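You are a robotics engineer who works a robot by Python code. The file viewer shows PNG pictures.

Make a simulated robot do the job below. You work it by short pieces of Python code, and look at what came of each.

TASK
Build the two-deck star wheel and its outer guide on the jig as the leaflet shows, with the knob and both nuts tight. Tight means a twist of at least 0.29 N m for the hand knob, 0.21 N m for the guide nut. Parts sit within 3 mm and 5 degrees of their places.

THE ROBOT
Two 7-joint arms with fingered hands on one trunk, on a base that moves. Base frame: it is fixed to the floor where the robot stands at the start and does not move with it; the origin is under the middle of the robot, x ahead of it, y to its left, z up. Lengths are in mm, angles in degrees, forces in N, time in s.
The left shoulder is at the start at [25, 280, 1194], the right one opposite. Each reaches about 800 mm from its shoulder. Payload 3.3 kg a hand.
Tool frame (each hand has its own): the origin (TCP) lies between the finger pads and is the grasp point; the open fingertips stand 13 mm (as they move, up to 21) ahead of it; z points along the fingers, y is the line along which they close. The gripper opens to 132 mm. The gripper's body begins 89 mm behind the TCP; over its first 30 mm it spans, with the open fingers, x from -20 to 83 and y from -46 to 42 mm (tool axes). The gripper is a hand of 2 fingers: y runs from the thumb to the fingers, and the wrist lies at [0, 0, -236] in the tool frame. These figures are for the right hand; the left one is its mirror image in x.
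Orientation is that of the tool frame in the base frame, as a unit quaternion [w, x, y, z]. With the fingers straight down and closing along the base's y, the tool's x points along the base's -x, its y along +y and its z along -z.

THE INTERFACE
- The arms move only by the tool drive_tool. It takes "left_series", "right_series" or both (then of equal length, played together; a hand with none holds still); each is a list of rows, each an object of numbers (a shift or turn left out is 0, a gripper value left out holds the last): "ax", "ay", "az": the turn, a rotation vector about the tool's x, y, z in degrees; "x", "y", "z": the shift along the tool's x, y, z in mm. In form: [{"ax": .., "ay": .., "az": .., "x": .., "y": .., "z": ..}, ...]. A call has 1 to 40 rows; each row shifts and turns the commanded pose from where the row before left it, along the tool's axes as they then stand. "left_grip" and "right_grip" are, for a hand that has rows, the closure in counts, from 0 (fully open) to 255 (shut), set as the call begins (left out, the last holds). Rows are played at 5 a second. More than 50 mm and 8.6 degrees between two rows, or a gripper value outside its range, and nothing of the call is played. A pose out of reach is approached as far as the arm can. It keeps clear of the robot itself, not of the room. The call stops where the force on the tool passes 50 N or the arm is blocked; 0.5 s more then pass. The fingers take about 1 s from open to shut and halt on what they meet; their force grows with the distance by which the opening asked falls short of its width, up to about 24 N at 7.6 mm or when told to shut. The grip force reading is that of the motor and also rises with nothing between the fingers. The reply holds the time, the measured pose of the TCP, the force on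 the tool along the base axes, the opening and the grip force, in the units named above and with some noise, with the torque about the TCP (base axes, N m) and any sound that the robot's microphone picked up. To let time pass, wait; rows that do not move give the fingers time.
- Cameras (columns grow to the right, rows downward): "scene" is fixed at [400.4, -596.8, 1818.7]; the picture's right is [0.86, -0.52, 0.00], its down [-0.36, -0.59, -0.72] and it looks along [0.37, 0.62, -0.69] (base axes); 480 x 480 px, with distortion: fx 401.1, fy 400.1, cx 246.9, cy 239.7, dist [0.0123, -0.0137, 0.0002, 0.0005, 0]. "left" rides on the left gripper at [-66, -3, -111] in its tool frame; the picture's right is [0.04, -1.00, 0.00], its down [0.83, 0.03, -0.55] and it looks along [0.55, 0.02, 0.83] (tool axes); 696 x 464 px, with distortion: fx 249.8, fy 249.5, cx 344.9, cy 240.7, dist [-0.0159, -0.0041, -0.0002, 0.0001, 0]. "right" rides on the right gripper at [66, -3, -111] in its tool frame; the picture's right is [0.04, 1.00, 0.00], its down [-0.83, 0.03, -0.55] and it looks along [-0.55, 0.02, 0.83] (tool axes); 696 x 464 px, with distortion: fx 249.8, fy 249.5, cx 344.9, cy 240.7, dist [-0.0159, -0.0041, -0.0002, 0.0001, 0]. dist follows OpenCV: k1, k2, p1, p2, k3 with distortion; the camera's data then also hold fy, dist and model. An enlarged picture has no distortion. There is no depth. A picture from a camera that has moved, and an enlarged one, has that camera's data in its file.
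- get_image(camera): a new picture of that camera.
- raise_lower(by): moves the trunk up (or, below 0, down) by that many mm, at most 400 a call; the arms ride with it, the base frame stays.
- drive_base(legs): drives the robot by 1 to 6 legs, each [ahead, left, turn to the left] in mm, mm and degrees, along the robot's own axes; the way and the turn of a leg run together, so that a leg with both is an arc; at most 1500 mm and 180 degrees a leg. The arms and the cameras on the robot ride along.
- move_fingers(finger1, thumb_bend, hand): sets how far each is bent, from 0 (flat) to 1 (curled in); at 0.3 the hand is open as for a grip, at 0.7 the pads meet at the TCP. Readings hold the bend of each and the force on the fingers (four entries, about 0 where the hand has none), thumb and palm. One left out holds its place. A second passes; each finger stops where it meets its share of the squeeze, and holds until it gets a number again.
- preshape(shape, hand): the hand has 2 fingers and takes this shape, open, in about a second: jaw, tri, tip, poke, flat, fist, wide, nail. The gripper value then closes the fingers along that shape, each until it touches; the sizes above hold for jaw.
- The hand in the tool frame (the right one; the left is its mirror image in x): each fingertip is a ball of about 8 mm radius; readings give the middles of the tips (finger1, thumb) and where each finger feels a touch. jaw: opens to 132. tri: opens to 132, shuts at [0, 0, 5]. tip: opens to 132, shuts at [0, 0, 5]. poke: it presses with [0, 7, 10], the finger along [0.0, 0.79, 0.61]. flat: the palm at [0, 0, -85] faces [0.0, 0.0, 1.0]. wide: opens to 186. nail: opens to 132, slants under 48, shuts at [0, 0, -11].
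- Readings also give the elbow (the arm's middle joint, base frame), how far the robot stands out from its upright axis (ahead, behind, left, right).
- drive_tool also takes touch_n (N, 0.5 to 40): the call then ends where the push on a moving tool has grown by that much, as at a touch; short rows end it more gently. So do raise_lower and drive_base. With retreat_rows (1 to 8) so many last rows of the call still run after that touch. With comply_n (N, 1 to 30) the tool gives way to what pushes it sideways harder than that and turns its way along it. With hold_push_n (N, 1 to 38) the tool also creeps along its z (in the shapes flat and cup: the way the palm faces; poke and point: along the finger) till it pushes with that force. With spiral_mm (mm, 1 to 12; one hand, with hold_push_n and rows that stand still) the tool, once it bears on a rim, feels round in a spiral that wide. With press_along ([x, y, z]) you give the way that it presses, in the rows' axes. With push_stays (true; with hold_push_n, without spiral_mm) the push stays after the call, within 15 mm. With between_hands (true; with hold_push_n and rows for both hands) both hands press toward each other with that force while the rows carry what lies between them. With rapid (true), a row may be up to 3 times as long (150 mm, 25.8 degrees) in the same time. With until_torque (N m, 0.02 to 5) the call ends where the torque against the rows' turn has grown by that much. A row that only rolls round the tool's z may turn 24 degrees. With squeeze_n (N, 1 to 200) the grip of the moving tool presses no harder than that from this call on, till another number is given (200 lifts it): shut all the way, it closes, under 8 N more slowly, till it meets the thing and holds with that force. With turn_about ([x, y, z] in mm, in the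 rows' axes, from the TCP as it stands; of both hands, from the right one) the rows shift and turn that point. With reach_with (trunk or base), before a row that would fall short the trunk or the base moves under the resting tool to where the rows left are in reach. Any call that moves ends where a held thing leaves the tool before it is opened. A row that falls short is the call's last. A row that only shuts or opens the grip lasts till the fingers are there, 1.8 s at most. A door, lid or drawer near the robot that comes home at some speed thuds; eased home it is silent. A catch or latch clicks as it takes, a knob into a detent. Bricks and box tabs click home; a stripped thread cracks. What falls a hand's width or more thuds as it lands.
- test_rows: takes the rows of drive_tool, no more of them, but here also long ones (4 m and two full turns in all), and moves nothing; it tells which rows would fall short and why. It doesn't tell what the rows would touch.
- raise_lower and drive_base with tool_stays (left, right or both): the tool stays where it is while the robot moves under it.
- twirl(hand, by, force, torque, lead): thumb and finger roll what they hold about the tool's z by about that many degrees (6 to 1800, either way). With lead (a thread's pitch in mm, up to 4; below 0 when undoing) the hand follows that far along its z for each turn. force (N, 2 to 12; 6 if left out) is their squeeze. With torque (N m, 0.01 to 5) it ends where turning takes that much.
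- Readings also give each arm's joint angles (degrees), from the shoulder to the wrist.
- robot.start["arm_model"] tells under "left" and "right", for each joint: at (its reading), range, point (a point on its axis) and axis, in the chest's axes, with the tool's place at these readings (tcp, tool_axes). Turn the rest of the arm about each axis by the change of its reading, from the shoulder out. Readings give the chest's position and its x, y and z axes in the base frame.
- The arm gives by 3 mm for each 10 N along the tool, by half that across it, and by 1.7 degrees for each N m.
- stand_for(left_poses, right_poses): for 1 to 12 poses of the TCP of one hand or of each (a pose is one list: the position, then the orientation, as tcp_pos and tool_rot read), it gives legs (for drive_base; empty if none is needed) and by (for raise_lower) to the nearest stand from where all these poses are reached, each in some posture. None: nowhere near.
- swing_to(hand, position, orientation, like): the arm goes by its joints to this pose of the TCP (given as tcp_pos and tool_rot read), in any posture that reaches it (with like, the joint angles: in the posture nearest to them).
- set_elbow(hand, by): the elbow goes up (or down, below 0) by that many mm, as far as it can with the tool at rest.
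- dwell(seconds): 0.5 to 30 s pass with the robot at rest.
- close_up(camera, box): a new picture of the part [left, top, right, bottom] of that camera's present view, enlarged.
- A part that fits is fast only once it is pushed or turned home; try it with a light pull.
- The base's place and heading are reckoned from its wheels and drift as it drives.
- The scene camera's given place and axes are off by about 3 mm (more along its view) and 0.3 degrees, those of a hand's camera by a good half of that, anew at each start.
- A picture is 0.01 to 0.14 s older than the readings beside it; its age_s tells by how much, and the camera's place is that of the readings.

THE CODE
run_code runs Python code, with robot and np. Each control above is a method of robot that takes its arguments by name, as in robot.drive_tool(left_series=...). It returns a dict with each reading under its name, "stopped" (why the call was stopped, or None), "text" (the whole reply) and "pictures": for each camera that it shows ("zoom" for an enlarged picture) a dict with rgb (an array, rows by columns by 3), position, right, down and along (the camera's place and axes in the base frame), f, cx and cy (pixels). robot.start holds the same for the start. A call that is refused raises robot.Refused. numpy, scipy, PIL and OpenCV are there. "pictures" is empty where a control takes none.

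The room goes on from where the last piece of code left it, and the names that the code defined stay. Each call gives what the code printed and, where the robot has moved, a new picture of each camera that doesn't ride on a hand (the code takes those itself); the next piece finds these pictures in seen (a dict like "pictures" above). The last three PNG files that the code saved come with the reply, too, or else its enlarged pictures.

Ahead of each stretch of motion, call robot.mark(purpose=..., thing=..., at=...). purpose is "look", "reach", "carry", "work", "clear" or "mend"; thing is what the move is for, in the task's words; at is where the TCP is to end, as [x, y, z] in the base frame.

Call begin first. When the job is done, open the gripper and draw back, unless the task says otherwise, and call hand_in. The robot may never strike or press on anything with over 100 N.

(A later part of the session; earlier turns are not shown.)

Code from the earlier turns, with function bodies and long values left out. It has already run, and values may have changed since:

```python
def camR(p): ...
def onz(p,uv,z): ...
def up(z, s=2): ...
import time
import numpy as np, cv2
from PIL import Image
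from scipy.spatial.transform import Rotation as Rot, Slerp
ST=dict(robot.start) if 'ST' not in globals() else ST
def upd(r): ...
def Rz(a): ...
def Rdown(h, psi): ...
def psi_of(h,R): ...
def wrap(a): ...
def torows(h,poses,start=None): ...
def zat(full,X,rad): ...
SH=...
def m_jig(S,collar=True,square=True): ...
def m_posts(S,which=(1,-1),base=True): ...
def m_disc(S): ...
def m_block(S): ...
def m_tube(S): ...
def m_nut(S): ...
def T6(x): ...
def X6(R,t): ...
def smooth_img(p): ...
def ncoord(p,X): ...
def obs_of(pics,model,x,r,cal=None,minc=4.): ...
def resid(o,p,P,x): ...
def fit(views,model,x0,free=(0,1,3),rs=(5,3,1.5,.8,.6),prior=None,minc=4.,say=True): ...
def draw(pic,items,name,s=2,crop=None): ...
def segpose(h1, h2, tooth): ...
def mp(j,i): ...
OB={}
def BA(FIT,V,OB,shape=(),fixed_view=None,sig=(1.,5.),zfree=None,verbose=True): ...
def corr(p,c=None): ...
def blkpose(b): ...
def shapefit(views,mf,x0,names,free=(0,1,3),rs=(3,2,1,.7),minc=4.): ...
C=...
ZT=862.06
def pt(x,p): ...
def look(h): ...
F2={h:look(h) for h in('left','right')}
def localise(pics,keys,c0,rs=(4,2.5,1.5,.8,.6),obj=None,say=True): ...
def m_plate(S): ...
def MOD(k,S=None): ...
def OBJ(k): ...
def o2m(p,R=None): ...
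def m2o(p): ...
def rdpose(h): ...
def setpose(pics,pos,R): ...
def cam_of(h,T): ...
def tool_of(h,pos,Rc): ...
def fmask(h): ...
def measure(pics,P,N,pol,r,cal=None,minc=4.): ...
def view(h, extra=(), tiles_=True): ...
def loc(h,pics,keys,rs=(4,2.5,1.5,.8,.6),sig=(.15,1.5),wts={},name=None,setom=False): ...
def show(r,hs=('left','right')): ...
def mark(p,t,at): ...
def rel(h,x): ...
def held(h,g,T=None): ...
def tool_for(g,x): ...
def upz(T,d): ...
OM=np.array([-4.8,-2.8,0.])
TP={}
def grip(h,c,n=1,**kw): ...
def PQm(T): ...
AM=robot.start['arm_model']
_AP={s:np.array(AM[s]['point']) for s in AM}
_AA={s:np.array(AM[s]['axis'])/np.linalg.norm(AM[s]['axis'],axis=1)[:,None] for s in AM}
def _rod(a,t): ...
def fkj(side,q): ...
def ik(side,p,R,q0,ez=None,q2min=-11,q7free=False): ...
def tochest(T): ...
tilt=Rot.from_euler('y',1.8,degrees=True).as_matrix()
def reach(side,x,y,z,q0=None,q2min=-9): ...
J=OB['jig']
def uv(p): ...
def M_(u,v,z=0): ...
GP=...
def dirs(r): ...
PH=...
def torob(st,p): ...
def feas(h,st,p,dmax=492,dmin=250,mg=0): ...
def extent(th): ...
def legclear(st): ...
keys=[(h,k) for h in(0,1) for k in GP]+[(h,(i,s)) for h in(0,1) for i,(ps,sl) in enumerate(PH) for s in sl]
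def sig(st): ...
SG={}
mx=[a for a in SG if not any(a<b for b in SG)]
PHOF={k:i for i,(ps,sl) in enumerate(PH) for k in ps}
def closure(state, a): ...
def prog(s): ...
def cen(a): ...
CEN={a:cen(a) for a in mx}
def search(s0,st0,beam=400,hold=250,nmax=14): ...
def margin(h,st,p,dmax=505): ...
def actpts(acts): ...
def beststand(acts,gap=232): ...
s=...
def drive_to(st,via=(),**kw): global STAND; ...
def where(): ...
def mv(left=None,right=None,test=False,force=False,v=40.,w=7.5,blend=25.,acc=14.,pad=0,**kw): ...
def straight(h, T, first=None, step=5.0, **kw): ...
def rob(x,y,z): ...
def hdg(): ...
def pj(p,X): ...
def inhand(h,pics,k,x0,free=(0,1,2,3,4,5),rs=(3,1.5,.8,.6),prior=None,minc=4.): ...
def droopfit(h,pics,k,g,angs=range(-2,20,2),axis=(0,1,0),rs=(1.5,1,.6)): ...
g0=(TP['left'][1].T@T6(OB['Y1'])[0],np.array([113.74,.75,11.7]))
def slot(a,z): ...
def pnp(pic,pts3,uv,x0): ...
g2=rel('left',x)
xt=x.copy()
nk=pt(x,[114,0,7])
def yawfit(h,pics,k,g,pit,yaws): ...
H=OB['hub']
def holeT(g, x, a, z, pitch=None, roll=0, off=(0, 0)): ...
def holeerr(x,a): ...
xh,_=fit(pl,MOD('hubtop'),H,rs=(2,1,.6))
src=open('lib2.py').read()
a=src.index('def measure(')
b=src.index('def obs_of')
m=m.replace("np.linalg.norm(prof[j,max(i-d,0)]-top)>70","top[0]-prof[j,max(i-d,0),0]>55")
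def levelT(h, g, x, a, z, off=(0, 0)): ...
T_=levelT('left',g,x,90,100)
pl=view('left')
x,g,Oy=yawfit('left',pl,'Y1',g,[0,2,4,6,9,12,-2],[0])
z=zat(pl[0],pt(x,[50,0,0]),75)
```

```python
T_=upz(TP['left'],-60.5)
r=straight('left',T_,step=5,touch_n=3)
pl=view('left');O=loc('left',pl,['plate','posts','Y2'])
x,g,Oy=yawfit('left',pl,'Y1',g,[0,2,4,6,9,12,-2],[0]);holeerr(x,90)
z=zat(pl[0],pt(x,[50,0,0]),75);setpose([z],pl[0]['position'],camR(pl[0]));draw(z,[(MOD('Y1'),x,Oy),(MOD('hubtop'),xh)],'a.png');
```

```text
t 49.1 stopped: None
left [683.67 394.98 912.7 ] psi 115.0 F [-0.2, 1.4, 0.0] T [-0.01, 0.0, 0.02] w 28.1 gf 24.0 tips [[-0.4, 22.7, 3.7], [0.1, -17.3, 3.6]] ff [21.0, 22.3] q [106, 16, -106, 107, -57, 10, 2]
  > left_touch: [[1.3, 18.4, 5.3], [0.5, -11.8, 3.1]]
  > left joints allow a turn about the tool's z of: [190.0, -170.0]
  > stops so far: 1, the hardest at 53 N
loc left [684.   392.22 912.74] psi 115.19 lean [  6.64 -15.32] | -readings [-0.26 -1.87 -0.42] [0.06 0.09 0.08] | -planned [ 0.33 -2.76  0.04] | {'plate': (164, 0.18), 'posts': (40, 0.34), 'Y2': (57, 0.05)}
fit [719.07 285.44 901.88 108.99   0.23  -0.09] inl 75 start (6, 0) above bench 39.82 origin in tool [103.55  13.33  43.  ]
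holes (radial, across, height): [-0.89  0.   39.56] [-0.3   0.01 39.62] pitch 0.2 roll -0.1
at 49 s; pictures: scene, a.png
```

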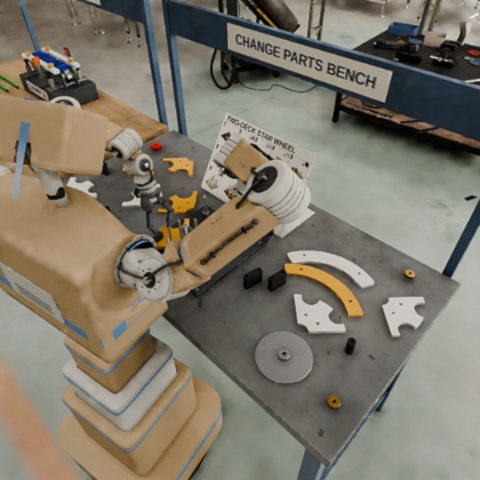

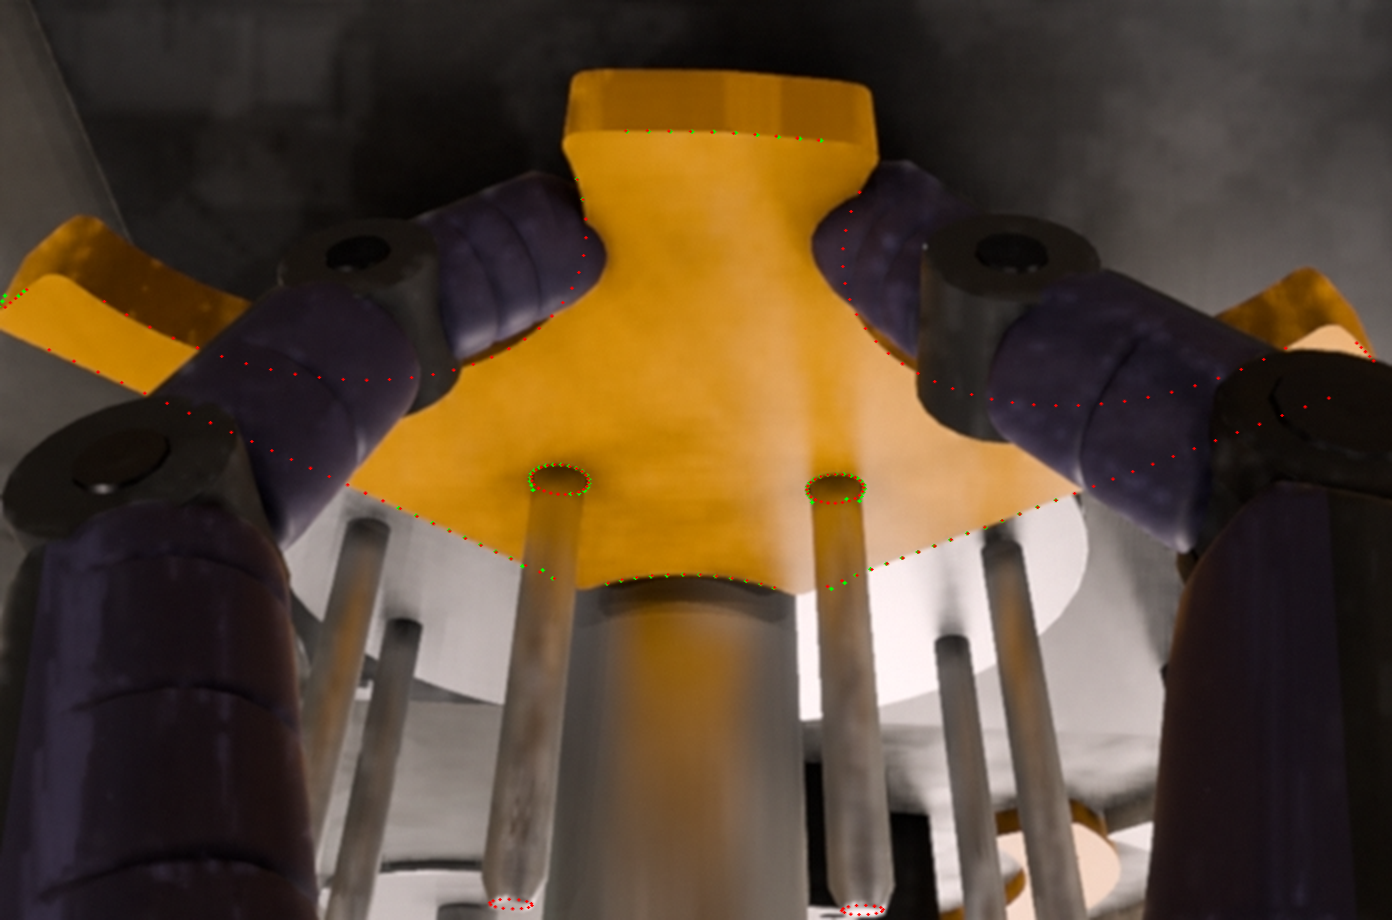

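```python
def turnabout(T,c,a):
    c=np.array([c[0],c[1],0.]);return c+Rz(a)@(T[0]-c),Rz(a)@T[1]
T_=turnabout(TP['left'],H,-4.)
mark('mend','hub',T_[0])
r=mv(left=[T_],v=4,acc=2)
r=grip('left',150)
def flank(k,s,inner=False,z=12.6,x=None):
    # pinch from one straight side to the opposite pocket, close to the centre of mass
    x=OB[k] if x is None else x;rp=SH['p'+k[0]];A=np.array([55.,s*54.3]);pc=np.array([115.5,-s*47.84]);d=(pc-A)/np.linalg.norm(pc-A);B=pc-rp*d;c=(A+B)/2
    az=np.degrees(np.arctan2(d[1],d[0]))+s*90+(180 if inner else 0)
    return pt(x,[c[0],c[1],z]),x[3]+az,np.linalg.norm(A-B)
def pre(st,p,psi):
    # where a hand must be now so that the drive to stand st brings it to p, psi
    q=torob(st,uv(p));return rob(q[0],q[1],p[2]-ZT),psi-st[2]+where()[2]
def cnt(w): return int(round((132-w)/132*255))
SB_=(-373,127,-48)
p,psi,wd=flank('Y2',-1);print(uv(p),psi-J[3],wd)
p1,ps1=pre(SB_,p+[0,0,95],psi)
mark('reach','yellow star segment',p1)
r=mv(left=[(TP['left'][0]+Rz(H[3])@np.array([0,12,55]),TP['left'][1]),(p1,Rdown('left',ps1))],left_grip=cnt(106),blend=30)
pl=view('left');O=loc('left',pl,['plate','Y2','W3','Y4','Y3'],name='a.png')
```

```text
4 rows t 50.0 stopped: None
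left [690.98 396.95 912.6 ] psi 111.2 F [-0.8, 0.5, 0.8] T [-0.01, 0.0, -0.08] w 28.1 gf 23.7 tips [[-0.4, 22.7, 3.7], [0.1, -17.3, 3.6]] ff [21.7, 21.6] q [106, 15, -107, 103, -57, 13, -4]
  > left_touch: [[0.7, 19.6, 4.8], [0.0, -12.4, 3.2]]
  > left joints allow a turn about the tool's z of: [180.0, -180.0]
  > stops so far: 1, the hardest at 53 N
t 51.2 stopped: None
left [691.28 396.75 912.6 ] psi 111.3 F [0.7, 0.6, -0.5] T [-0.02, 0.0, -0.02] w 55.4 gf 0.0 tips [[0.3, 36.2, 5.4], [-0.7, -35.7, 4.8]] ff [0.0, 0.0] q [106, 15, -107, 103, -57, 12, -4]
  > left_mean force: [-0.38, 0.22, 0.15]
  > right_mean force: [-0.07, -0.06, 0.14]
  > left joints allow a turn about the tool's z of: [180.0, -180.0]
  > stops so far: 1, the hardest at 53 N
[167.97 226.16] 55.8059018631325 85.8262600399638
15 rows; left hand would fall short: row 15 (row 15: joint 3, 5 at its end (1 is at the shoulder); short by 7.0 mm and 0.0 degrees; another posture of the arm reaches the last pose; with reach_with the robot looks for a place from which the rows are in reach)
Traceback (most recent call last):
  File "code51", line 21, in <module>
    r=mv(left=[(TP['left'][0]+Rz(H[3])@np.array([0,12,55]),TP['left'][1]),(p1,Rdown('left',ps1))],left_grip=cnt(106),blend=30)
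  File "code38", line 11, in mv
    if not ok:raise RuntimeError('out of reach, not moved')
              ^^^^^^^^^^^^^^^^^^^^^^^^^^^^^^^^^^^^^^^^^^^^^
RuntimeError: out of reach, not moved
at 51 s; pictures: scene
```

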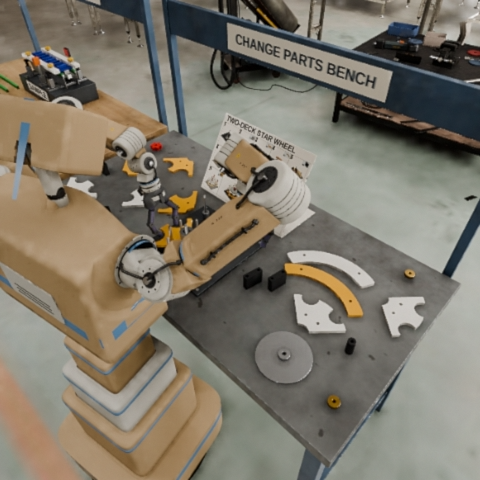

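```python
def rodv(a,t):
    K=np.array([[0,-a[2],a[1]],[a[2],0,-a[0]],[-a[1],a[0],0]]);return np.eye(3)+np.sin(t)[:,None,None]*K+(1-np.cos(t))[:,None,None]*(K@K)
def samplews(N,seed):
    rg=np.random.default_rng(seed);side='left';at=np.array(AM[side]['at']);P=_AP[side];A=_AA[side]
    q=np.c_[rg.uniform(-66,170,N),rg.uniform(-11,147,N),rg.uniform(-147,147,N),rg.uniform(2,144,N)]
    R=np.tile(np.eye(3),(N,1,1));t=np.zeros((N,3))
    def step(R,t,i,qi):
        Ri=rodv(A[i],np.radians(qi-at[i]));return R@Ri,(R@(P[i]-Ri@P[i])[...,None])[...,0]+t
    for i in range(4):R,t=step(R,t,i,q[:,i])
    dn=tilt@np.array([0,0,-1.]);d=np.einsum('nji,j->ni',R,dn);z0=np.array(AM[side]['tool_axes'][2]);a5,a6=A[4],A[5]
    # angle to a5 gives q6, the rest q5
    e1=a5-(a5@a6)*a6;e1/=np.linalg.norm(e1);th0=np.arctan2(np.cross(e1,z0)@a6,e1@z0);th=np.arccos(np.clip(d@a5,-1,1));out=[]
    for s in(1,-1):
        d6=s*th-th0;z1=(rodv(a6,d6)@z0);u=z1-(z1@a5)[:,None]*a5;v=d-(d@a5)[:,None]*a5
        d5=np.arctan2(np.cross(u,v)@a5,(u*v).sum(1));q5=wrap(at[4]+np.degrees(d5));q6=wrap(at[5]+np.degrees(d6))
        k=(abs(q5)<84)&(abs(q6)<115);R2,t2=step(R[k],t[k],4,q5[k]);R2,t2=step(R2,t2,5,q6[k])
        p=((R2@np.array(AM[side]['tcp']))+t2)@tilt+[10,0,0]
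        m=(p[:,2]>-480)&(p[:,2]<-100);out.append(np.c_[p,q[k],q5[k],q6[k]][m])
    return np.vstack(out)
t0=time.time();WS=np.vstack([samplews(500000,i) for i in range(14)]);print(WS.shape,time.time()-t0)
import matplotlib;matplotlib.use('Agg');import matplotlib.pyplot as plt
fig,ax=plt.subplots(2,3,figsize=(16,12))
mg=np.minimum.reduce([170-WS[:,3],(WS[:,4]+13),147-abs(WS[:,5]),144-WS[:,6],84-abs(WS[:,7]),115-abs(WS[:,8])])
for j,z in enumerate((-315,-240,-170)):
    for i,fam in enumerate(((WS[:,5]<0)&(WS[:,7]<20)&(WS[:,3]>40),WS[:,5]<1e9)):
        k=fam&(abs(WS[:,2]-z)<15);o=np.argsort(mg[k]);s=ax[i,j].scatter(WS[k,1][o],WS[k,0][o],c=mg[k][o],s=14,vmin=0,vmax=25,cmap='jet');ax[i,j].set_xlim(850,-100);ax[i,j].set_ylim(-150,600);ax[i,j].grid();ax[i,j].set_title(f'z {z} fam {i}');ax[i,j].set_aspect(1)
plt.colorbar(s);plt.tight_layout();plt.savefig('a.png',dpi=90)
```

```text
(1644036, 9) 21.075366735458374
Traceback (most recent call last):
  File "code52", line 22, in <module>
    import matplotlib;matplotlib.use('Agg');import matplotlib.pyplot as plt
    ^^^^^^^^^^^^^^^^^
ModuleNotFoundError: No module named 'matplotlib'
at 51 s; pictures: none, as the robot has not moved
```

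```python
mg=np.minimum.reduce([170-WS[:,3],(WS[:,4]+13),147-abs(WS[:,5]),144-WS[:,6],84-abs(WS[:,7]),115-abs(WS[:,8])])
def wsmap(k,res=20):
    G=np.full((38,48),-1.);ix=((600-WS[k,0])/res).astype(int);iy=((860-WS[k,1])/res).astype(int);ok=(ix>=0)&(ix<38)&(iy>=0)&(iy<48);np.maximum.at(G,(ix[ok],iy[ok]),mg[k][ok]);return G
rows=[]
for fam in((WS[:,5]<0)&(WS[:,3]>40),WS[:,5]<1e9):
    row=[]
    for z in(-315,-240,-170):
        G=wsmap(fam&(abs(WS[:,2]-z)<12));im=cv2.applyColorMap((np.clip(G/25,0,1)*255).astype(np.uint8),cv2.COLORMAP_JET)[...,::-1].copy();im[G<0]=255
        im=cv2.resize(im,None,fx=11,fy=11,interpolation=cv2.INTER_NEAREST)
        for x in range(-100,601,100):cv2.line(im,(0,int((600-x)*.55)),(528,int((600-x)*.55)),(120,120,120),1);cv2.putText(im,str(x),(0,int((600-x)*.55)+12),0,.4,(0,0,0))
        for y in range(0,801,100):cv2.line(im,(int((860-y)*.55),0),(int((860-y)*.55),418),(120,120,120),1);cv2.putText(im,str(y),(int((860-y)*.55),412),0,.4,(0,0,0))
        cv2.putText(im,'z %d'%z,(440,20),0,.5,(0,0,0));row.append(im)
    rows.append(np.hstack(row))
Image.fromarray(np.vstack(rows)).save('a.png')
for x,y in[(290,470),(300,550),(150,650),(400,500),(400,300),(250,700)]:
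    k=np.where((abs(WS[:,0]-x)<15)&(abs(WS[:,1]-y)<15)&(abs(WS[:,2]+280)<20))[0];o=k[np.argsort(-mg[k])]
    for fam in(WS[o,5]<0,WS[o,5]>0):print(x,y,WS[o[fam][:1],3:].round(0),mg[o[fam][:1]])
```

```text
290 470 [[-34. 146. -17. 116. -19.  21.]] [28.47]
290 470 [[-35. 124.   4. 113. -50.  14.]] [30.96]
300 550 [[-34. 131. -12.  98. -36.  27.]] [45.53]
300 550 [[-33. 121.   0.  99. -52.  21.]] [32.2]
150 650 [[-47. 141. -71.  97.  36.  27.]] [46.5]
150 650 [[128.  36. 106. 100.  43.  24.]] [40.58]
400 500 [[-53. 145.  -1.  82. -26.  39.]] [58.23]
400 500 [[-51. 145.   0.  89. -27.  33.]] [55.42]
400 300 [[ 112.   36. -127.  106.  -64.   13.]] [20.17]
400 300 [[-62. 147.  42. 107. -55.  16.]] [29.22]
250 700 [[-40. 126. -40.  73.  -7.  44.]] [70.57]
250 700 [[119.  43. 115.  67.  53.  38.]] [31.48]
at 51 s; pictures: a.png
```

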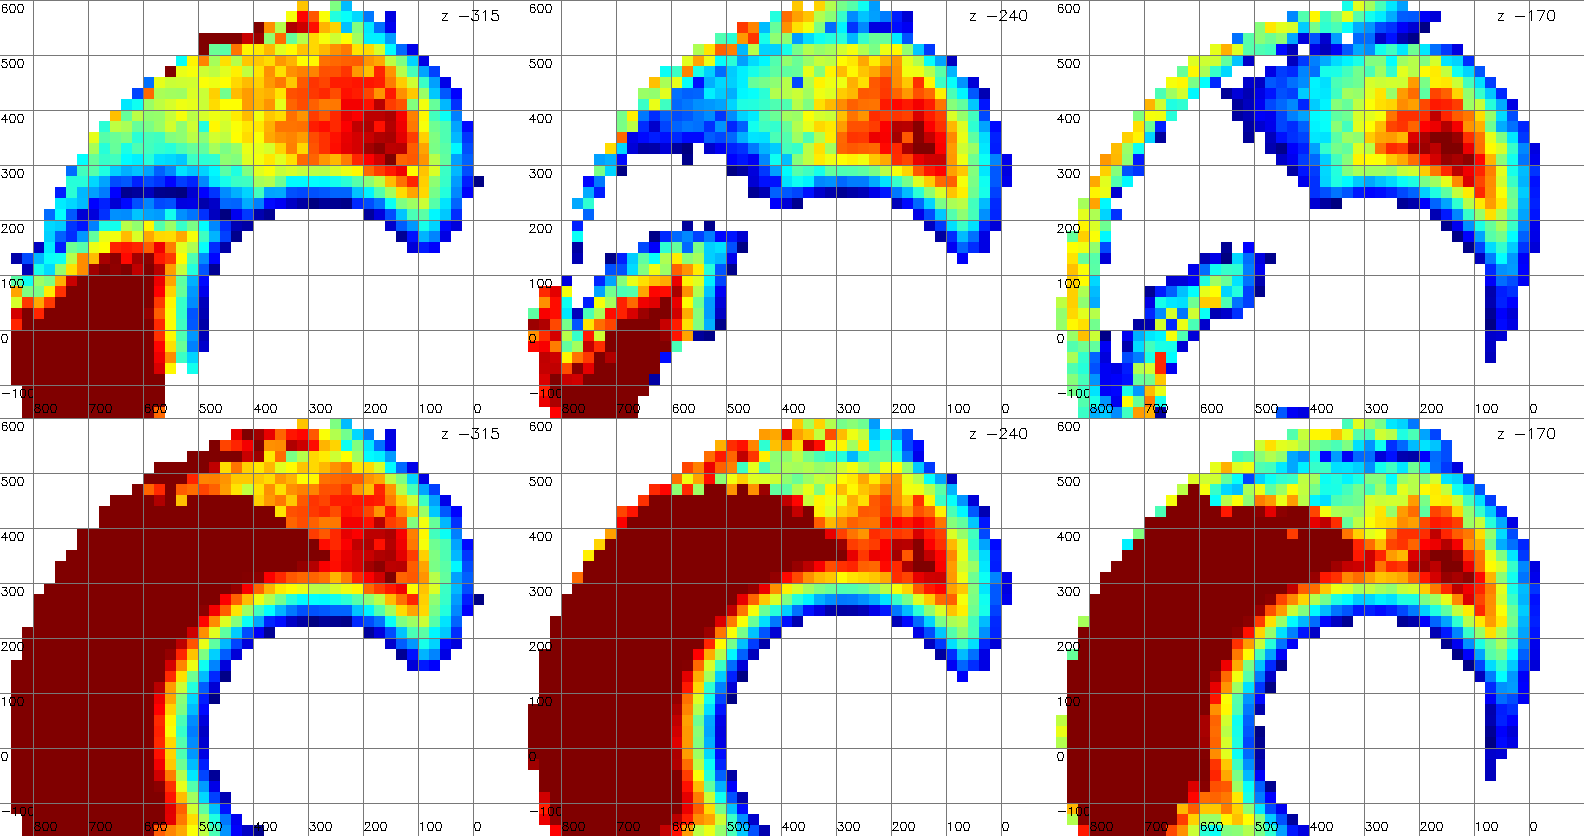

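```python
fam=(WS[:,5]<-60)&(WS[:,3]>60)&(WS[:,6]>25)&(WS[:,7]<10)
ims=[]
for z in(-460,-420,-380,-340,-300,-260):
    G=wsmap(fam&(abs(WS[:,2]-z)<12));im=cv2.applyColorMap((np.clip(G/25,0,1)*255).astype(np.uint8),cv2.COLORMAP_JET)[...,::-1].copy();im[G<0]=255
    im=cv2.resize(im,None,fx=11,fy=11,interpolation=cv2.INTER_NEAREST)
    for x in range(-100,601,100):cv2.line(im,(0,int((600-x)*.55)),(528,int((600-x)*.55)),(120,120,120),1);cv2.putText(im,str(x),(0,int((600-x)*.55)+12),0,.4,(0,0,0))
    for y in range(0,801,100):cv2.line(im,(int((860-y)*.55),0),(int((860-y)*.55),418),(120,120,120),1);cv2.putText(im,str(y),(int((860-y)*.55),412),0,.4,(0,0,0))
    cv2.putText(im,'z %d'%z,(440,20),0,.5,(0,0,0));ims.append(im)
Image.fromarray(np.vstack([np.hstack(ims[:3]),np.hstack(ims[3:])])).save('a.png')
```

```text
at 51 s; pictures: a.png
```

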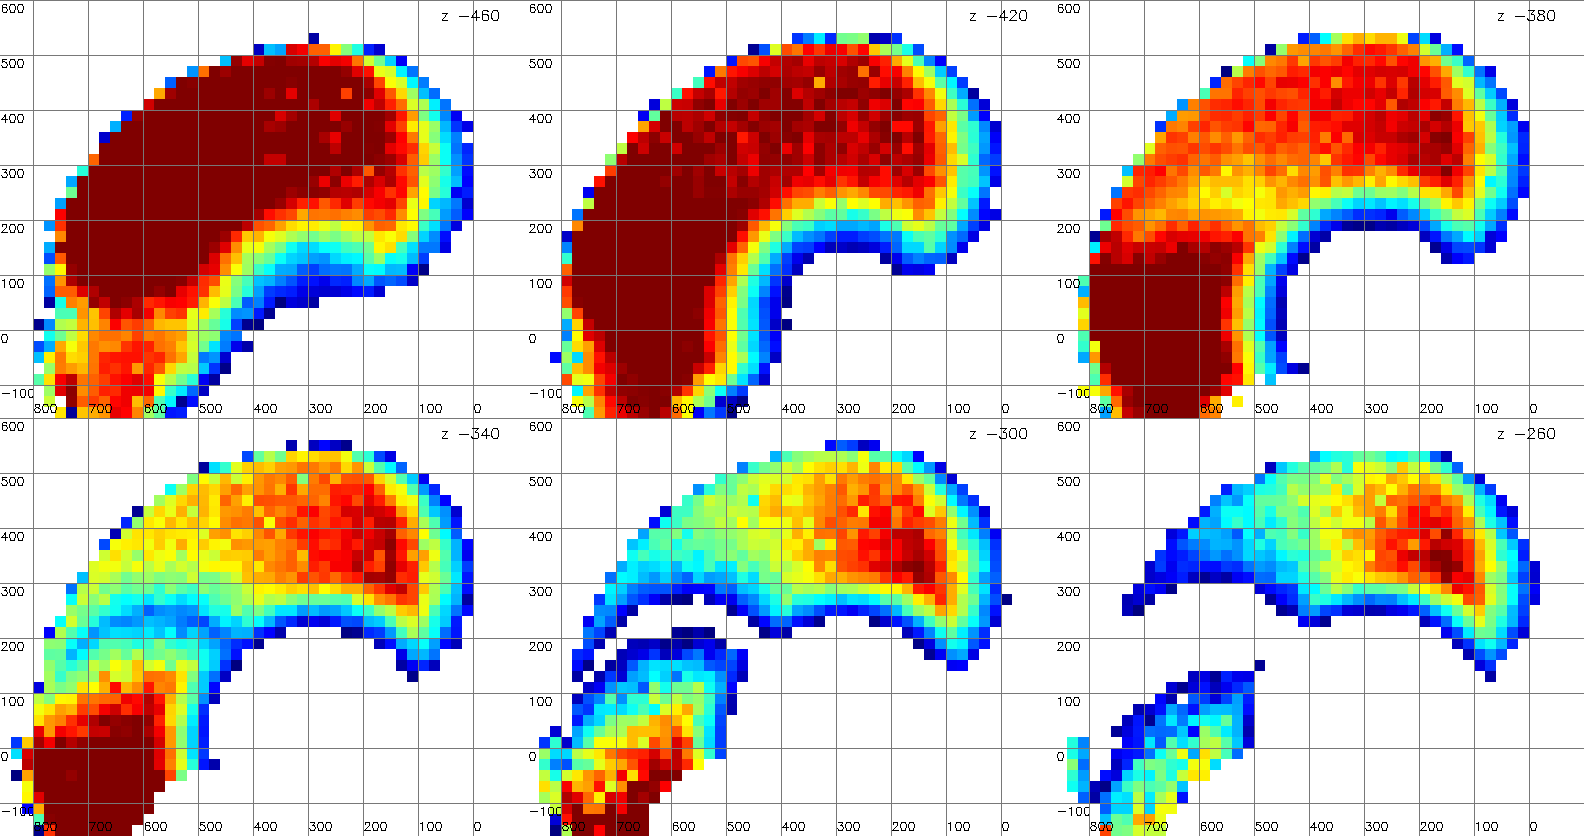

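```python
r2u=up(corr(dict(F2['right'],c=C['r2'])));l2u=up(corr(dict(F2['left'],c=C['l2'])))
print([uv(onz(r2u,q,ZT)).round(0) for q in[(400,48),(690,36),(1100,33)]],[uv(onz(l2u,q,ZT)).round(0) for q in[(320,10),(462,445),(595,835)]],where(),extent(where()[2]))
mark('clear','yellow star segment',TP['left'][0]+[0,0,120])
r=upd(robot.raise_lower(by=120));
for h in('left','right'):TP[h]=rdpose(h)
show(r);print(ST['chest position'],ST['trunk travel left (down, up)'])
pl=view('left');O=loc('left',pl,['plate','posts','Y2'])
xh,Oh_=fit(pl,MOD('hub'),np.r_[H[:3],16,0,0],rs=(3,2,1,.6));xy,Oy=fit(pl,MOD('Y1'),np.r_[H[:2],ZT+40,105.5,0,0],free=range(6),rs=(4,3,2,1,.6))
draw(pl[0],[(MOD('Y1'),xy,Oy[0]),(MOD('hub'),xh,Oh_[0])]+[(MOD(k),OBJ(k),O[k]) for k in O],'a.png');
```

```text
[array([-199., -373.]), array([-199., -268.]), array([-199., -121.])] [array([-196.,  382.]), array([-198.,  232.]), array([-203., -184.])] [-342.34   -9.01   10.93] 107.88976137152491
t 53.3 stopped: None
left [ 692.48  397.34 1031.4 ] psi 111.3 F [-0.2, 0.3, 0.0] T [0.02, 0.0, 0.0] w 55.4 gf 0.0 tips [[0.3, 36.2, 5.4], [-0.7, -35.7, 4.8]] ff [0.0, 0.0] q [93, 16, -89, 99, -75, 6, -11]
right [ 817.62   74.65 1166.6 ] psi -123.8 F [-0.4, 0.2, -0.4] T [-0.01, 0.03, 0.03] w 60.3 gf 0.0 tips [[0.1, 38.2, 5.4], [-0.4, -39.2, 4.6]] ff [0.0, 0.0] q [135, 42, -112, 118, -84, 32, 42]
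  > stops so far: 1, the hardest at 53 N
[399.7, 193.3, 1311.5] [-595.0, 165.0]
loc left [ 691.66  394.38 1031.82] psi 111.39 lean [  5.64 -15.5 ] | -readings [-0.59 -1.89  0.2 ] [-0.08 -0.08  0.05] | -planned [-0.82 -2.97  0.42] | {'plate': (180, 0.16), 'posts': (44, 0.24), 'Y2': (44, 0.03)}
fit [718.46 285.61 892.06  14.75   0.     0.  ] n 219/280 inl 153 med 0.157
fit [718.78 285.37 901.58 104.66  -0.09  -0.07] n 188/196 inl 173 med 0.043
at 53 s; pictures: scene, a.png
```

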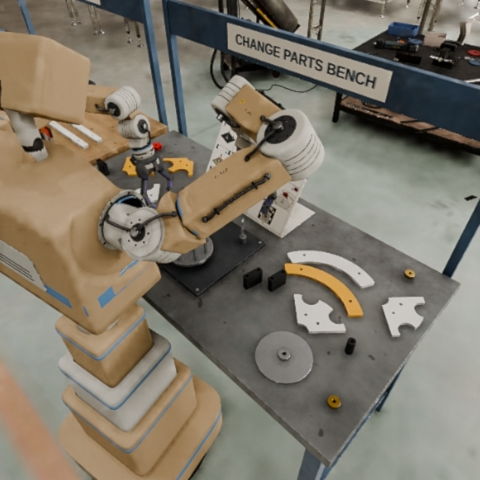

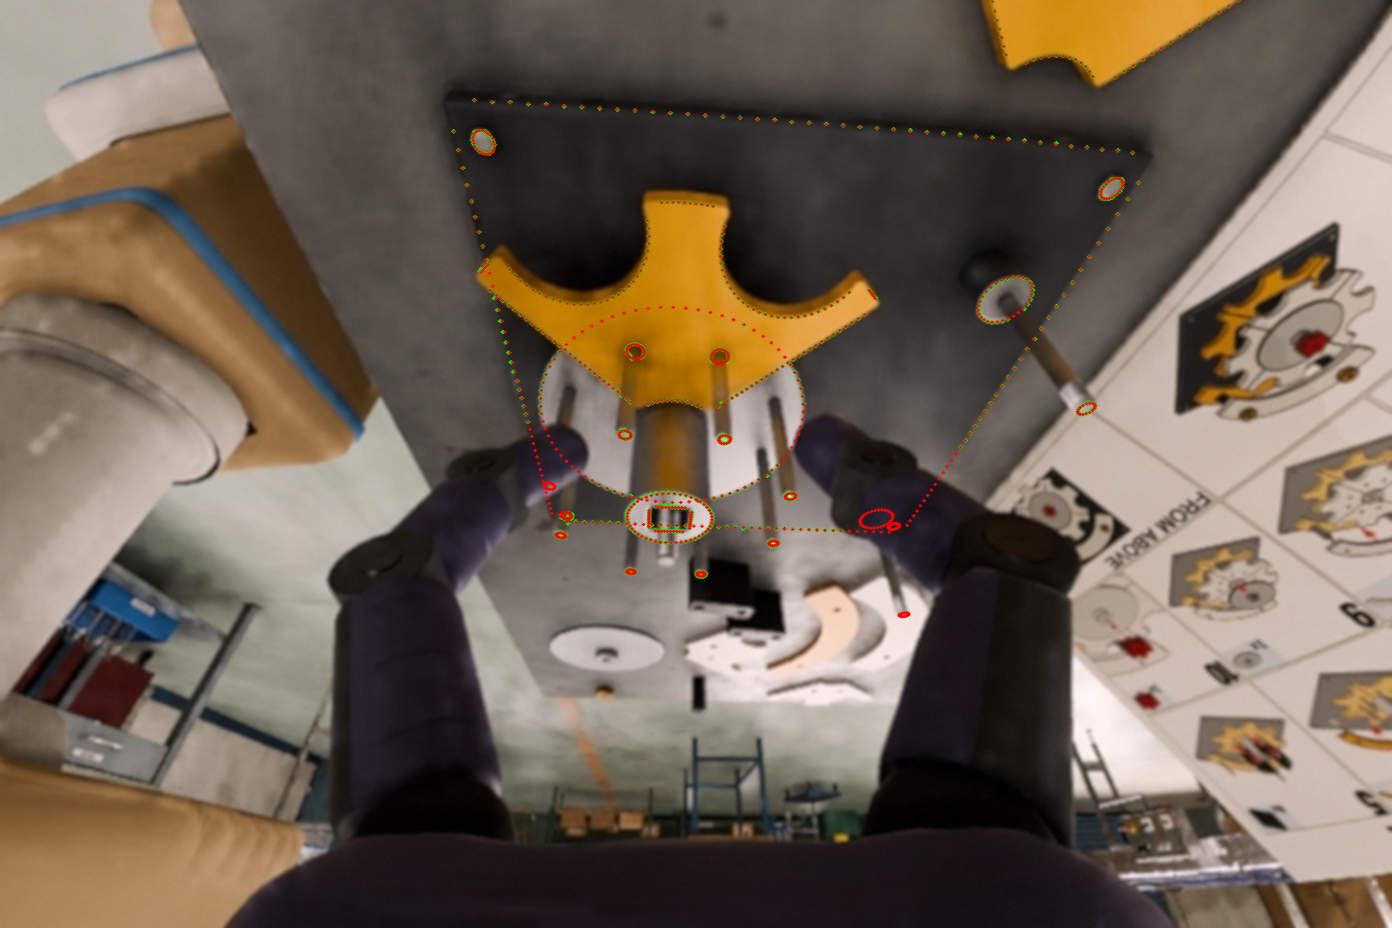

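```python
OB['hub']=np.r_[xh[:2],ZT+30,xh[3],0,0];H=OB['hub'];OB['Y1']=np.r_[xy[:2],ZT+40,xy[3],0,0]
OM[:2]+=[-.6,-1.2]
GP['Y2']=uv(flank('Y2',-1)[0]);GP['Y3']=uv(flank('Y3',-1)[0])
for k in('W1','W2','W3','W4'):GP[k]=uv(pt(OB[k],[80,0,0]))
PH[5]=(PH[5][0],dirs(82))
DM={'N2':545};DMP=[500,500,505,505,512,512,512,512,512,512]
def dm(k):return DM.get(k,494) if isinstance(k,str) else DMP[k[0]]
def margin(h,st,p,dmax=505):
    x,y=torob(st,p);y=y if h==0 else -y;d=np.hypot(x-25,y-280)
    return min(d-215,dmax-d,y-np.interp(x,[350,400,450,480],[15,33,72,105]),x-np.interp(y,[300,450,700],[205,100,20]))
stands=[(-228-extent(th)-b,v,th) for th in range(-75,76,5) for v in range(-440,441,20) for b in(0,20,45,75,110)]
stands=[s for s in stands if legclear(s)>35]
def kp(k):return GP[k] if isinstance(k,str) else PH[k[0]][1][k[1]]
def build(mm):
    global SG,mx,CEN
    SG={}
    for s in stands:SG.setdefault(frozenset((h,k) for h,k in keys if margin(h,s,kp(k),dm(k))>=mm),[]).append(s)
    mx=[a for a in SG if not any(a<b for b in SG)];CEN={a:cen(a) for a in mx}
def actpts(acts):
    out=[]
    for a in acts:
        k=a[2:].split('>');k=k[0] if len(k)==1 else (PHOF[k[0]],k[1]);out.append(('LR'.index(a[0]),kp(k),dm(k)))
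    return out
build(22)
for res in search((1,frozenset(['Y2','Y3','Y4']),frozenset(['far','near','right']),None,None),where(),beam=300,hold=150):
    print(res[0])
    for st,acts in res[1]:s,m,ms=beststand(acts,228);print(s.round(0),round(m),acts,ms)
```

```text
5151.914878267495
[-365.  117.  -46.] 52 ['L:Y4', 'L:Y4>far', 'L:Y3', 'L:Y3>near', 'L:Y2', 'L:Y2>right'] [53, 108, 52, 52, 106, 53]
[-375.  -28.   32.] 45 ['R:GY', 'R:GY>g', 'R:B2', 'R:B2>left', 'R:B1', 'R:B1>right', 'R:T2', 'L:B4'] [45, 45, 92, 107, 45, 67, 54, 73]
[-391.  104.  -33.] 78 ['L:B4>far', 'L:B3', 'L:B3>near'] [78, 78, 78]
[-461.  343.   46.] 36 ['R:T2>pR', 'R:T1', 'R:T1>pL', 'R:W4', 'R:W4>left', 'R:W3', 'R:W3>far'] [37, 36, 105, 36, 42, 114, 90]
[-406. -307.   58.] 30 ['R:W2', 'R:W2>near', 'R:W1', 'R:W1>right', 'R:GW'] [30, 57, 31, 128, 31]
[-340.   58.   15.] 44 ['R:GW>g', 'R:disc', 'R:disc>c', 'R:N1'] [44, 61, 103, 44]
[-345.  342.  -63.] 55 ['L:knob', 'L:knob>c'] [55, 56]
[-354.  -15.   55.] 148 ['R:N1>pL'] [148]
[-345. -360.   63.] 38 ['R:N2', 'R:N2>pR'] [38, 67]
3797.839997479876
[-366.  117.  -46.] 52 ['L:Y4', 'L:Y4>far', 'L:Y3', 'L:Y3>near', 'L:Y2', 'L:Y2>right'] [52, 107, 52, 53, 106, 53]
[-462. -139.   61.] 45 ['R:GY', 'R:GY>g', 'R:B2', 'R:B2>far', 'R:B1', 'R:B1>right'] [45, 45, 73, 142, 45, 66]
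[-401.  118.  -34.] 80 ['L:B3', 'L:B3>near'] [80, 80]
[-339.  -82.   15.] 30 ['R:T2', 'L:B4', 'L:B4>left', 'R:T2>pR'] [113, 124, 30, 30]
[-324.  -41.    0.] 26 ['R:W1', 'L:T1', 'L:T1>pL', 'R:W1>right', 'L:W4', 'L:W4>left', 'L:W3', 'L:W3>near'] [85, 35, 27, 26, 73, 108, 93, 26]
[-350. -222.   52.] 38 ['R:W2', 'R:W2>far', 'R:GW', 'R:GW>g'] [38, 91, 78, 39]
[-432.  -29.   21.] 82 ['R:disc', 'R:disc>c', 'R:N1'] [82, 83, 82]
[-345.  342.  -63.] 56 ['L:knob', 'L:knob>c'] [56, 56]
[-349.  -19.   55.] 148 ['R:N1>pL'] [148]
[-345. -363.   63.] 38 ['R:N2', 'R:N2>pR'] [38, 62]
at 53 s; pictures: none, as the robot has not moved
```

```python
def conv(st,T):
    s=where();q=torob(st,uv(T[0]));return rob(q[0],q[1],T[0][2]-ZT),Rz(s[2]-st[2])@T[1]
def testseq(h,st,Ts,verbose=True):
    P=[conv(st,T) if st is not None else T for T in Ts];out=[];prev=TP[h]
    for T in P:
        a=np.degrees(np.linalg.norm(Rot.from_matrix(T[1]@prev[1].T).as_rotvec()));out.append(T);prev=T
    r=robot.test_rows(**{h+'_series':torows(h,out,start=TP[h])});t='; '.join(l for l in r['text'].split('\n') if 'fingertips' not in l)
    if verbose:print(t)
    return t
def FT(h,k,s,inner=False,z=12.6,x=None):
    p,psi,w=flank(k,s,inner,z,x);return p,Rdown(h,psi)
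def NT(h,x,inner=False,z=12.6):return pt(x,[113.5,0,z]),Rdown(h,x[3]+180*inner)
SB_=(-366,117,-46)
h='left'
a=FT(h,'Y2',-1);b=FT(h,'Y2',-1,x=slot(0,40));c=FT(h,'Y3',-1,True);d=FT(h,'Y3',-1,True,x=slot(-90,40));e=NT(h,OB['Y4']);f=NT(h,slot(180,40))
seq=[upz(a,85),a,upz(a,125),upz(b,85),b,upz(b,80),(M_(120,330,130),Rdown(h,J[3]+60)),upz(c,80),c,upz(c,100),upz(d,110),d,upz(d,100),upz(e,85),e,upz(e,130),upz(f,105),f,upz(f,90)]
testseq(h,SB_,seq[:13]);testseq(h,SB_,[upz(a,85)]+seq[12:]);
```

```text
left hand would fall short: row 7, 8, 9, 10, 11 (row 7: joint 3, 5 at its end (1 is at the shoulder); short by 57.0 mm and 15.0 degrees; another posture of the arm reaches the last pose; with reach_with the robot looks for a place from which the rows are in reach)
left hand would fall short: row 5, 6, 7 (row 5: joint 3, 5 at its end (1 is at the shoulder); short by 7.0 mm and 0.0 degrees; another posture of the arm reaches the last pose; with reach_with the robot looks for a place from which the rows are in reach)
at 53 s; pictures: scene
```

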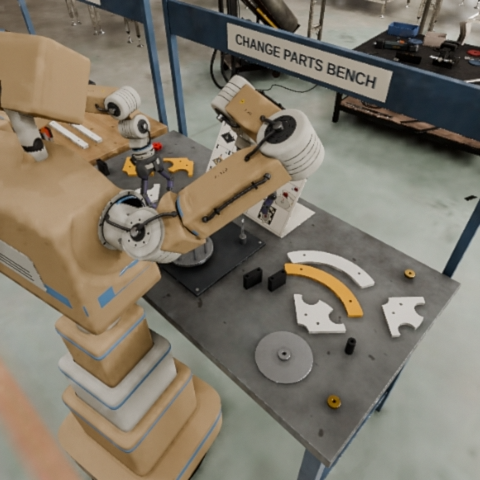

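```python
for zz in(85,70):
    seq=[upz(a,85),a,upz(a,115),upz(b,85),b,upz(b,80),(M_(120,200,115),Rdown(h,J[3]+40)),(M_(150,350,zz),Rdown(h,J[3]+90)),upz(c,zz-13),c,upz(c,zz-13),(M_(130,330,zz),Rdown(h,J[3]+120)),(M_(70,160,150),Rdown(h,J[3]+90)),upz(d,110),d,upz(d,100),(M_(70,160,150),Rdown(h,J[3]+100)),(M_(170,300,zz),Rdown(h,J[3]+150)),upz(e,zz-13),e,upz(e,zz-13),(M_(120,290,zz+10),e[1]),(M_(-100,150,140),e[1]),upz(f,105),f,upz(f,90)]
    testseq(h,SB_,seq[:16]);testseq(h,SB_,[upz(a,85)]+seq[15:]);
```

```text
every row is in reach
left hand would fall short: row 9, 10, 11 (row 9: joint 3, 4 at its end (1 is at the shoulder); short by 178.0 mm and 0.0 degrees; another posture of the arm reaches the last pose; with reach_with the robot looks for a place from which the rows are in reach)
every row is in reach
left hand would fall short: row 9, 10, 11 (row 9: joint 4 at its end (1 is at the shoulder); short by 177.0 mm and 0.0 degrees; another posture of the arm reaches the last pose; with reach_with the robot looks for a place from which the rows are in reach)
at 53 s; pictures: scene
```

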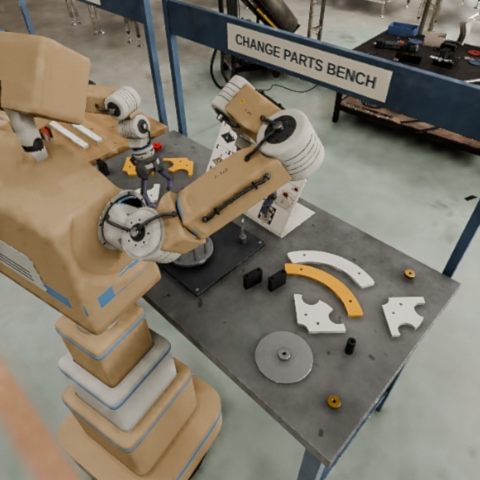

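```python
t=testseq(h,SB_,[upz(a,85),(M_(170,300,80),Rdown(h,J[3]+150)),upz(e,60),e,upz(e,60),(M_(150,300,95),e[1]),(M_(60,140,185),e[1]),upz(f,125),f,upz(f,90)])
assert 'every row' in t
T_=conv(SB_,upz(a,85))
mark('reach','yellow star segment',upz(a,85)[0])
r=mv(left=[T_],left_grip=cnt(106),quiet=True)
r=drive_to(SB_)
def relocate(h,keys,name=None,rng=10,extra=()):
    # after a drive: wide search first
    pics=view(h,extra);O=loc(h,pics,keys,rs=(rng,rng*.7,4,2.5,1.5,.8,.6),sig=(.5,8),setom=True,name=name)
    o='left' if h=='right' else 'right';TP[o]=rdpose(o);return pics
pl=relocate('left',['Y2','Y1','hub','plate'],'a.png')
```

```text
every row is in reach
[[-62.5, 119.1, -56.93]] now at [-366.13  125.72  -45.17]
t 59.9 stopped: None
left [815.02 559.06 960.4 ] psi 71.6 F [-0.1, 0.3, 0.2] T [0.02, 0.0, 0.02] w 104.4 gf 0.1 tips [[0.0, 61.1, 5.1], [0.3, -61.8, 5.0]] ff [0.0, 0.0] q [98, 75, -111, 111, -76, -3, -43]
right [ 473.69 -110.5  1168.1 ] psi -179.8 F [-0.5, -0.8, -0.9] T [0.01, -0.04, 0.02] w 60.3 gf 0.0 tips [[0.1, 38.2, 5.4], [-0.4, -39.2, 4.6]] ff [0.0, 0.0] q [134, 42, -112, 118, -83, 32, 42]
  > stops so far: 1, the hardest at 53 N
loc left [815.36 558.97 958.85] psi 71.70 lean [-0.35 -0.04] | -readings [ 0.5  -0.05 -1.34] [0.02 0.05 0.12] | -planned [ 0.34 -0.09 -1.55] | {'Y2': (191, 0.04), 'Y1': (176, 0.06), 'hub': (44, 0.36), 'plate': (92, 0.13)}
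OM [-4.01 -4.49 -0.11]
at 60 s; pictures: scene, a.png
```

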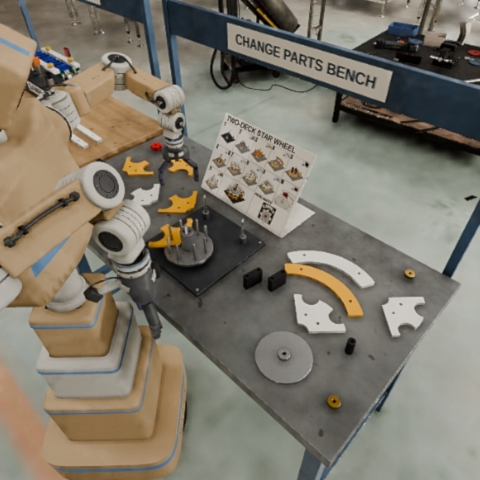

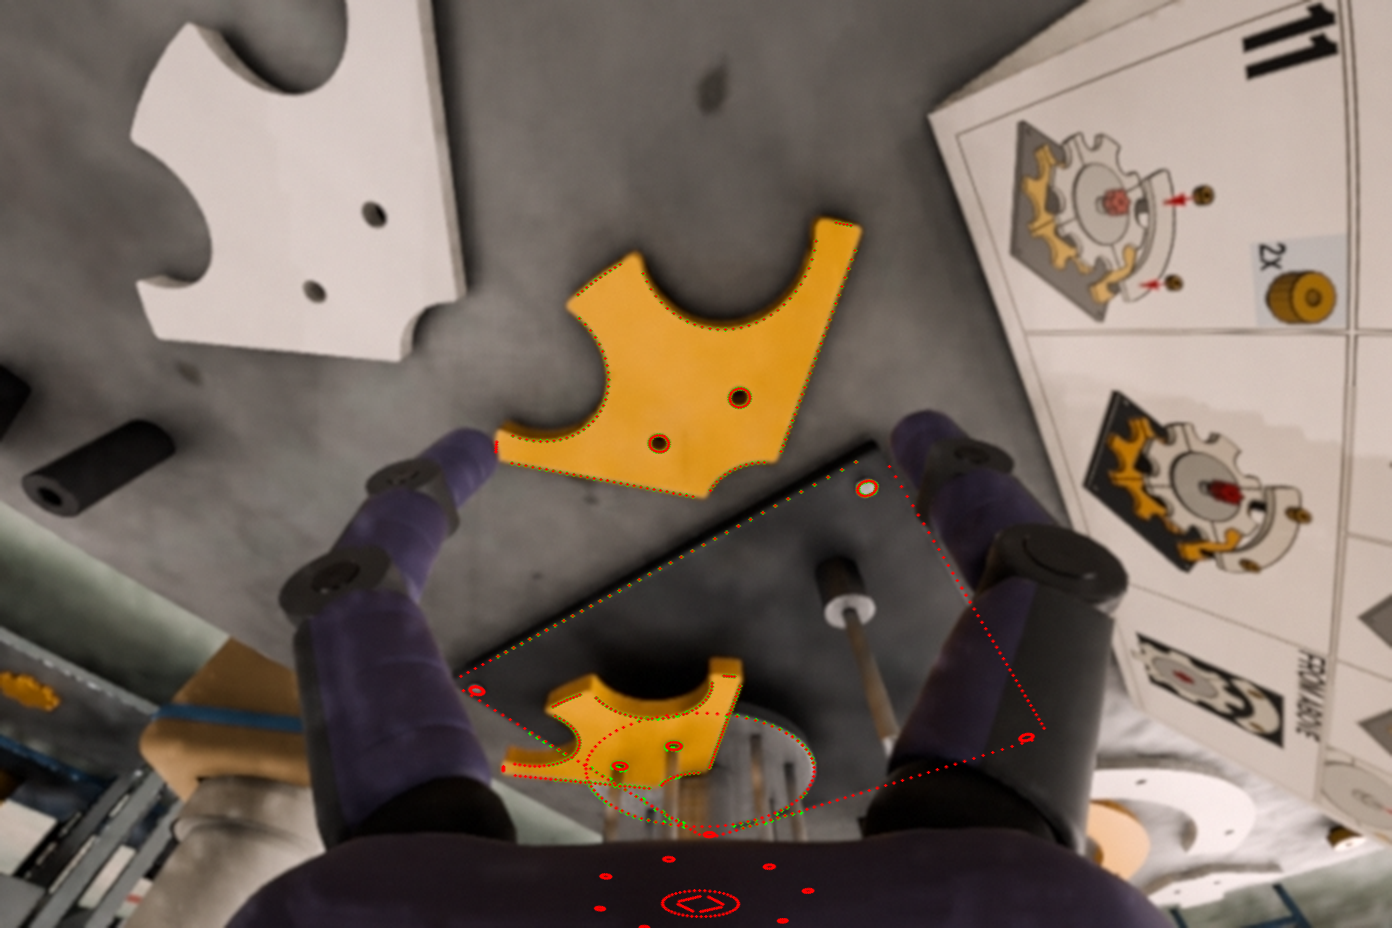

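```python
def pick(h,k,T,keys,lift=None,thing=None,v=28,acc=7,via=None,sq=None,rs=(3,1.5,.8,.6),minc=4.,free=range(6),prior=None):
    mark('reach',thing,T[0])
    r=mv(**{h:(via or [upz(T,32)])+[T]},v=v,acc=acc,blend=15)
    pics=view(h);O=loc(h,pics,keys+[k]);e=TP[h][0]-T[0]
    if abs(e[2])>1.2 or np.linalg.norm(e[:2])>2.5:
        print('correcting',e);r=mv(**{h:[T]},quiet=True)
    r=grip(h,255,**(dict(squeeze_n=sq) if sq else {}))
    pics=view(h);O=loc(h,pics,keys)
    x,g,Oy=inhand(h,pics,k,OB[k],rs=rs,minc=minc,free=free,prior=prior);draw(pics[0],[(MOD(k),x,Oy)],'a.png',s=1);return x,g,pics
x,g,pl=pick('left','Y2',FT('left','Y2',-1,z=12.4),['plate','Y1','W3','posts'],thing='yellow star segment')
```

```text
7 rows t 61.6 stopped: None
left [822.5 549.  873.8] psi 71.1 F [0.5, -0.8, -1.0] T [-0.02, 0.0, -0.01] w 104.4 gf 0.1 tips [[0.0, 61.1, 5.1], [0.3, -61.8, 5.0]] ff [0.1, 0.0] q [83, 67, -115, 101, -60, -9, -48]
  > left joints allow a turn about the tool's z of: [130.0, -220.0]
  > stops so far: 1, the hardest at 53 N
loc left [821.38 548.99 873.88] psi 71.15 lean [0.13 0.19] | -readings [-0.68 -0.07 -0.22] [-0.05 -0.01 -0.03] | -planned [ 1.18  0.19 -0.58] | {'plate': (23, 0.17), 'Y1': (0, None), 'W3': (97, 0.08), 'posts': (0, None), 'Y2': (176, 0.08)}
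t 63.6 stopped: None
left [822.4 549.1 874. ] psi 71.2 F [-0.1, 0.2, 0.6] T [-0.01, 0.0, 0.0] w 75.0 gf 23.8 tips [[0.7, 41.6, 5.3], [0.9, -55.0, 5.2]] ff [23.1, 21.7] q [83, 68, -115, 101, -60, -9, -48]
  > left_mean force: [-0.28, 0.0, -0.11]
  > left_touch: [[0.5, 38.2, 4.7], [-1.1, -49.6, 3.8]]
  > right_mean force: [0.02, -0.03, -0.01]
  > left joints allow a turn about the tool's z of: [130.0, -220.0]
  > stops so far: 1, the hardest at 53 N
loc left [821.1  548.89 873.97] psi 71.13 lean [0.12 0.15] | -readings [-0.83 -0.26 -0.35] [-0.04  0.   -0.07] | -planned [-0.29 -0.09  0.1 ] | {'plate': (23, 0.05), 'Y1': (0, None), 'W3': (98, 0.04), 'posts': (0, None)}
fit [820.23 464.88 860.44 101.72   3.45   0.59] n 99/196 inl 87 med 0.042
  above bench -1.62 origin in tool [ 79.82 -26.33  13.32]
at 64 s; pictures: scene, a.png
```

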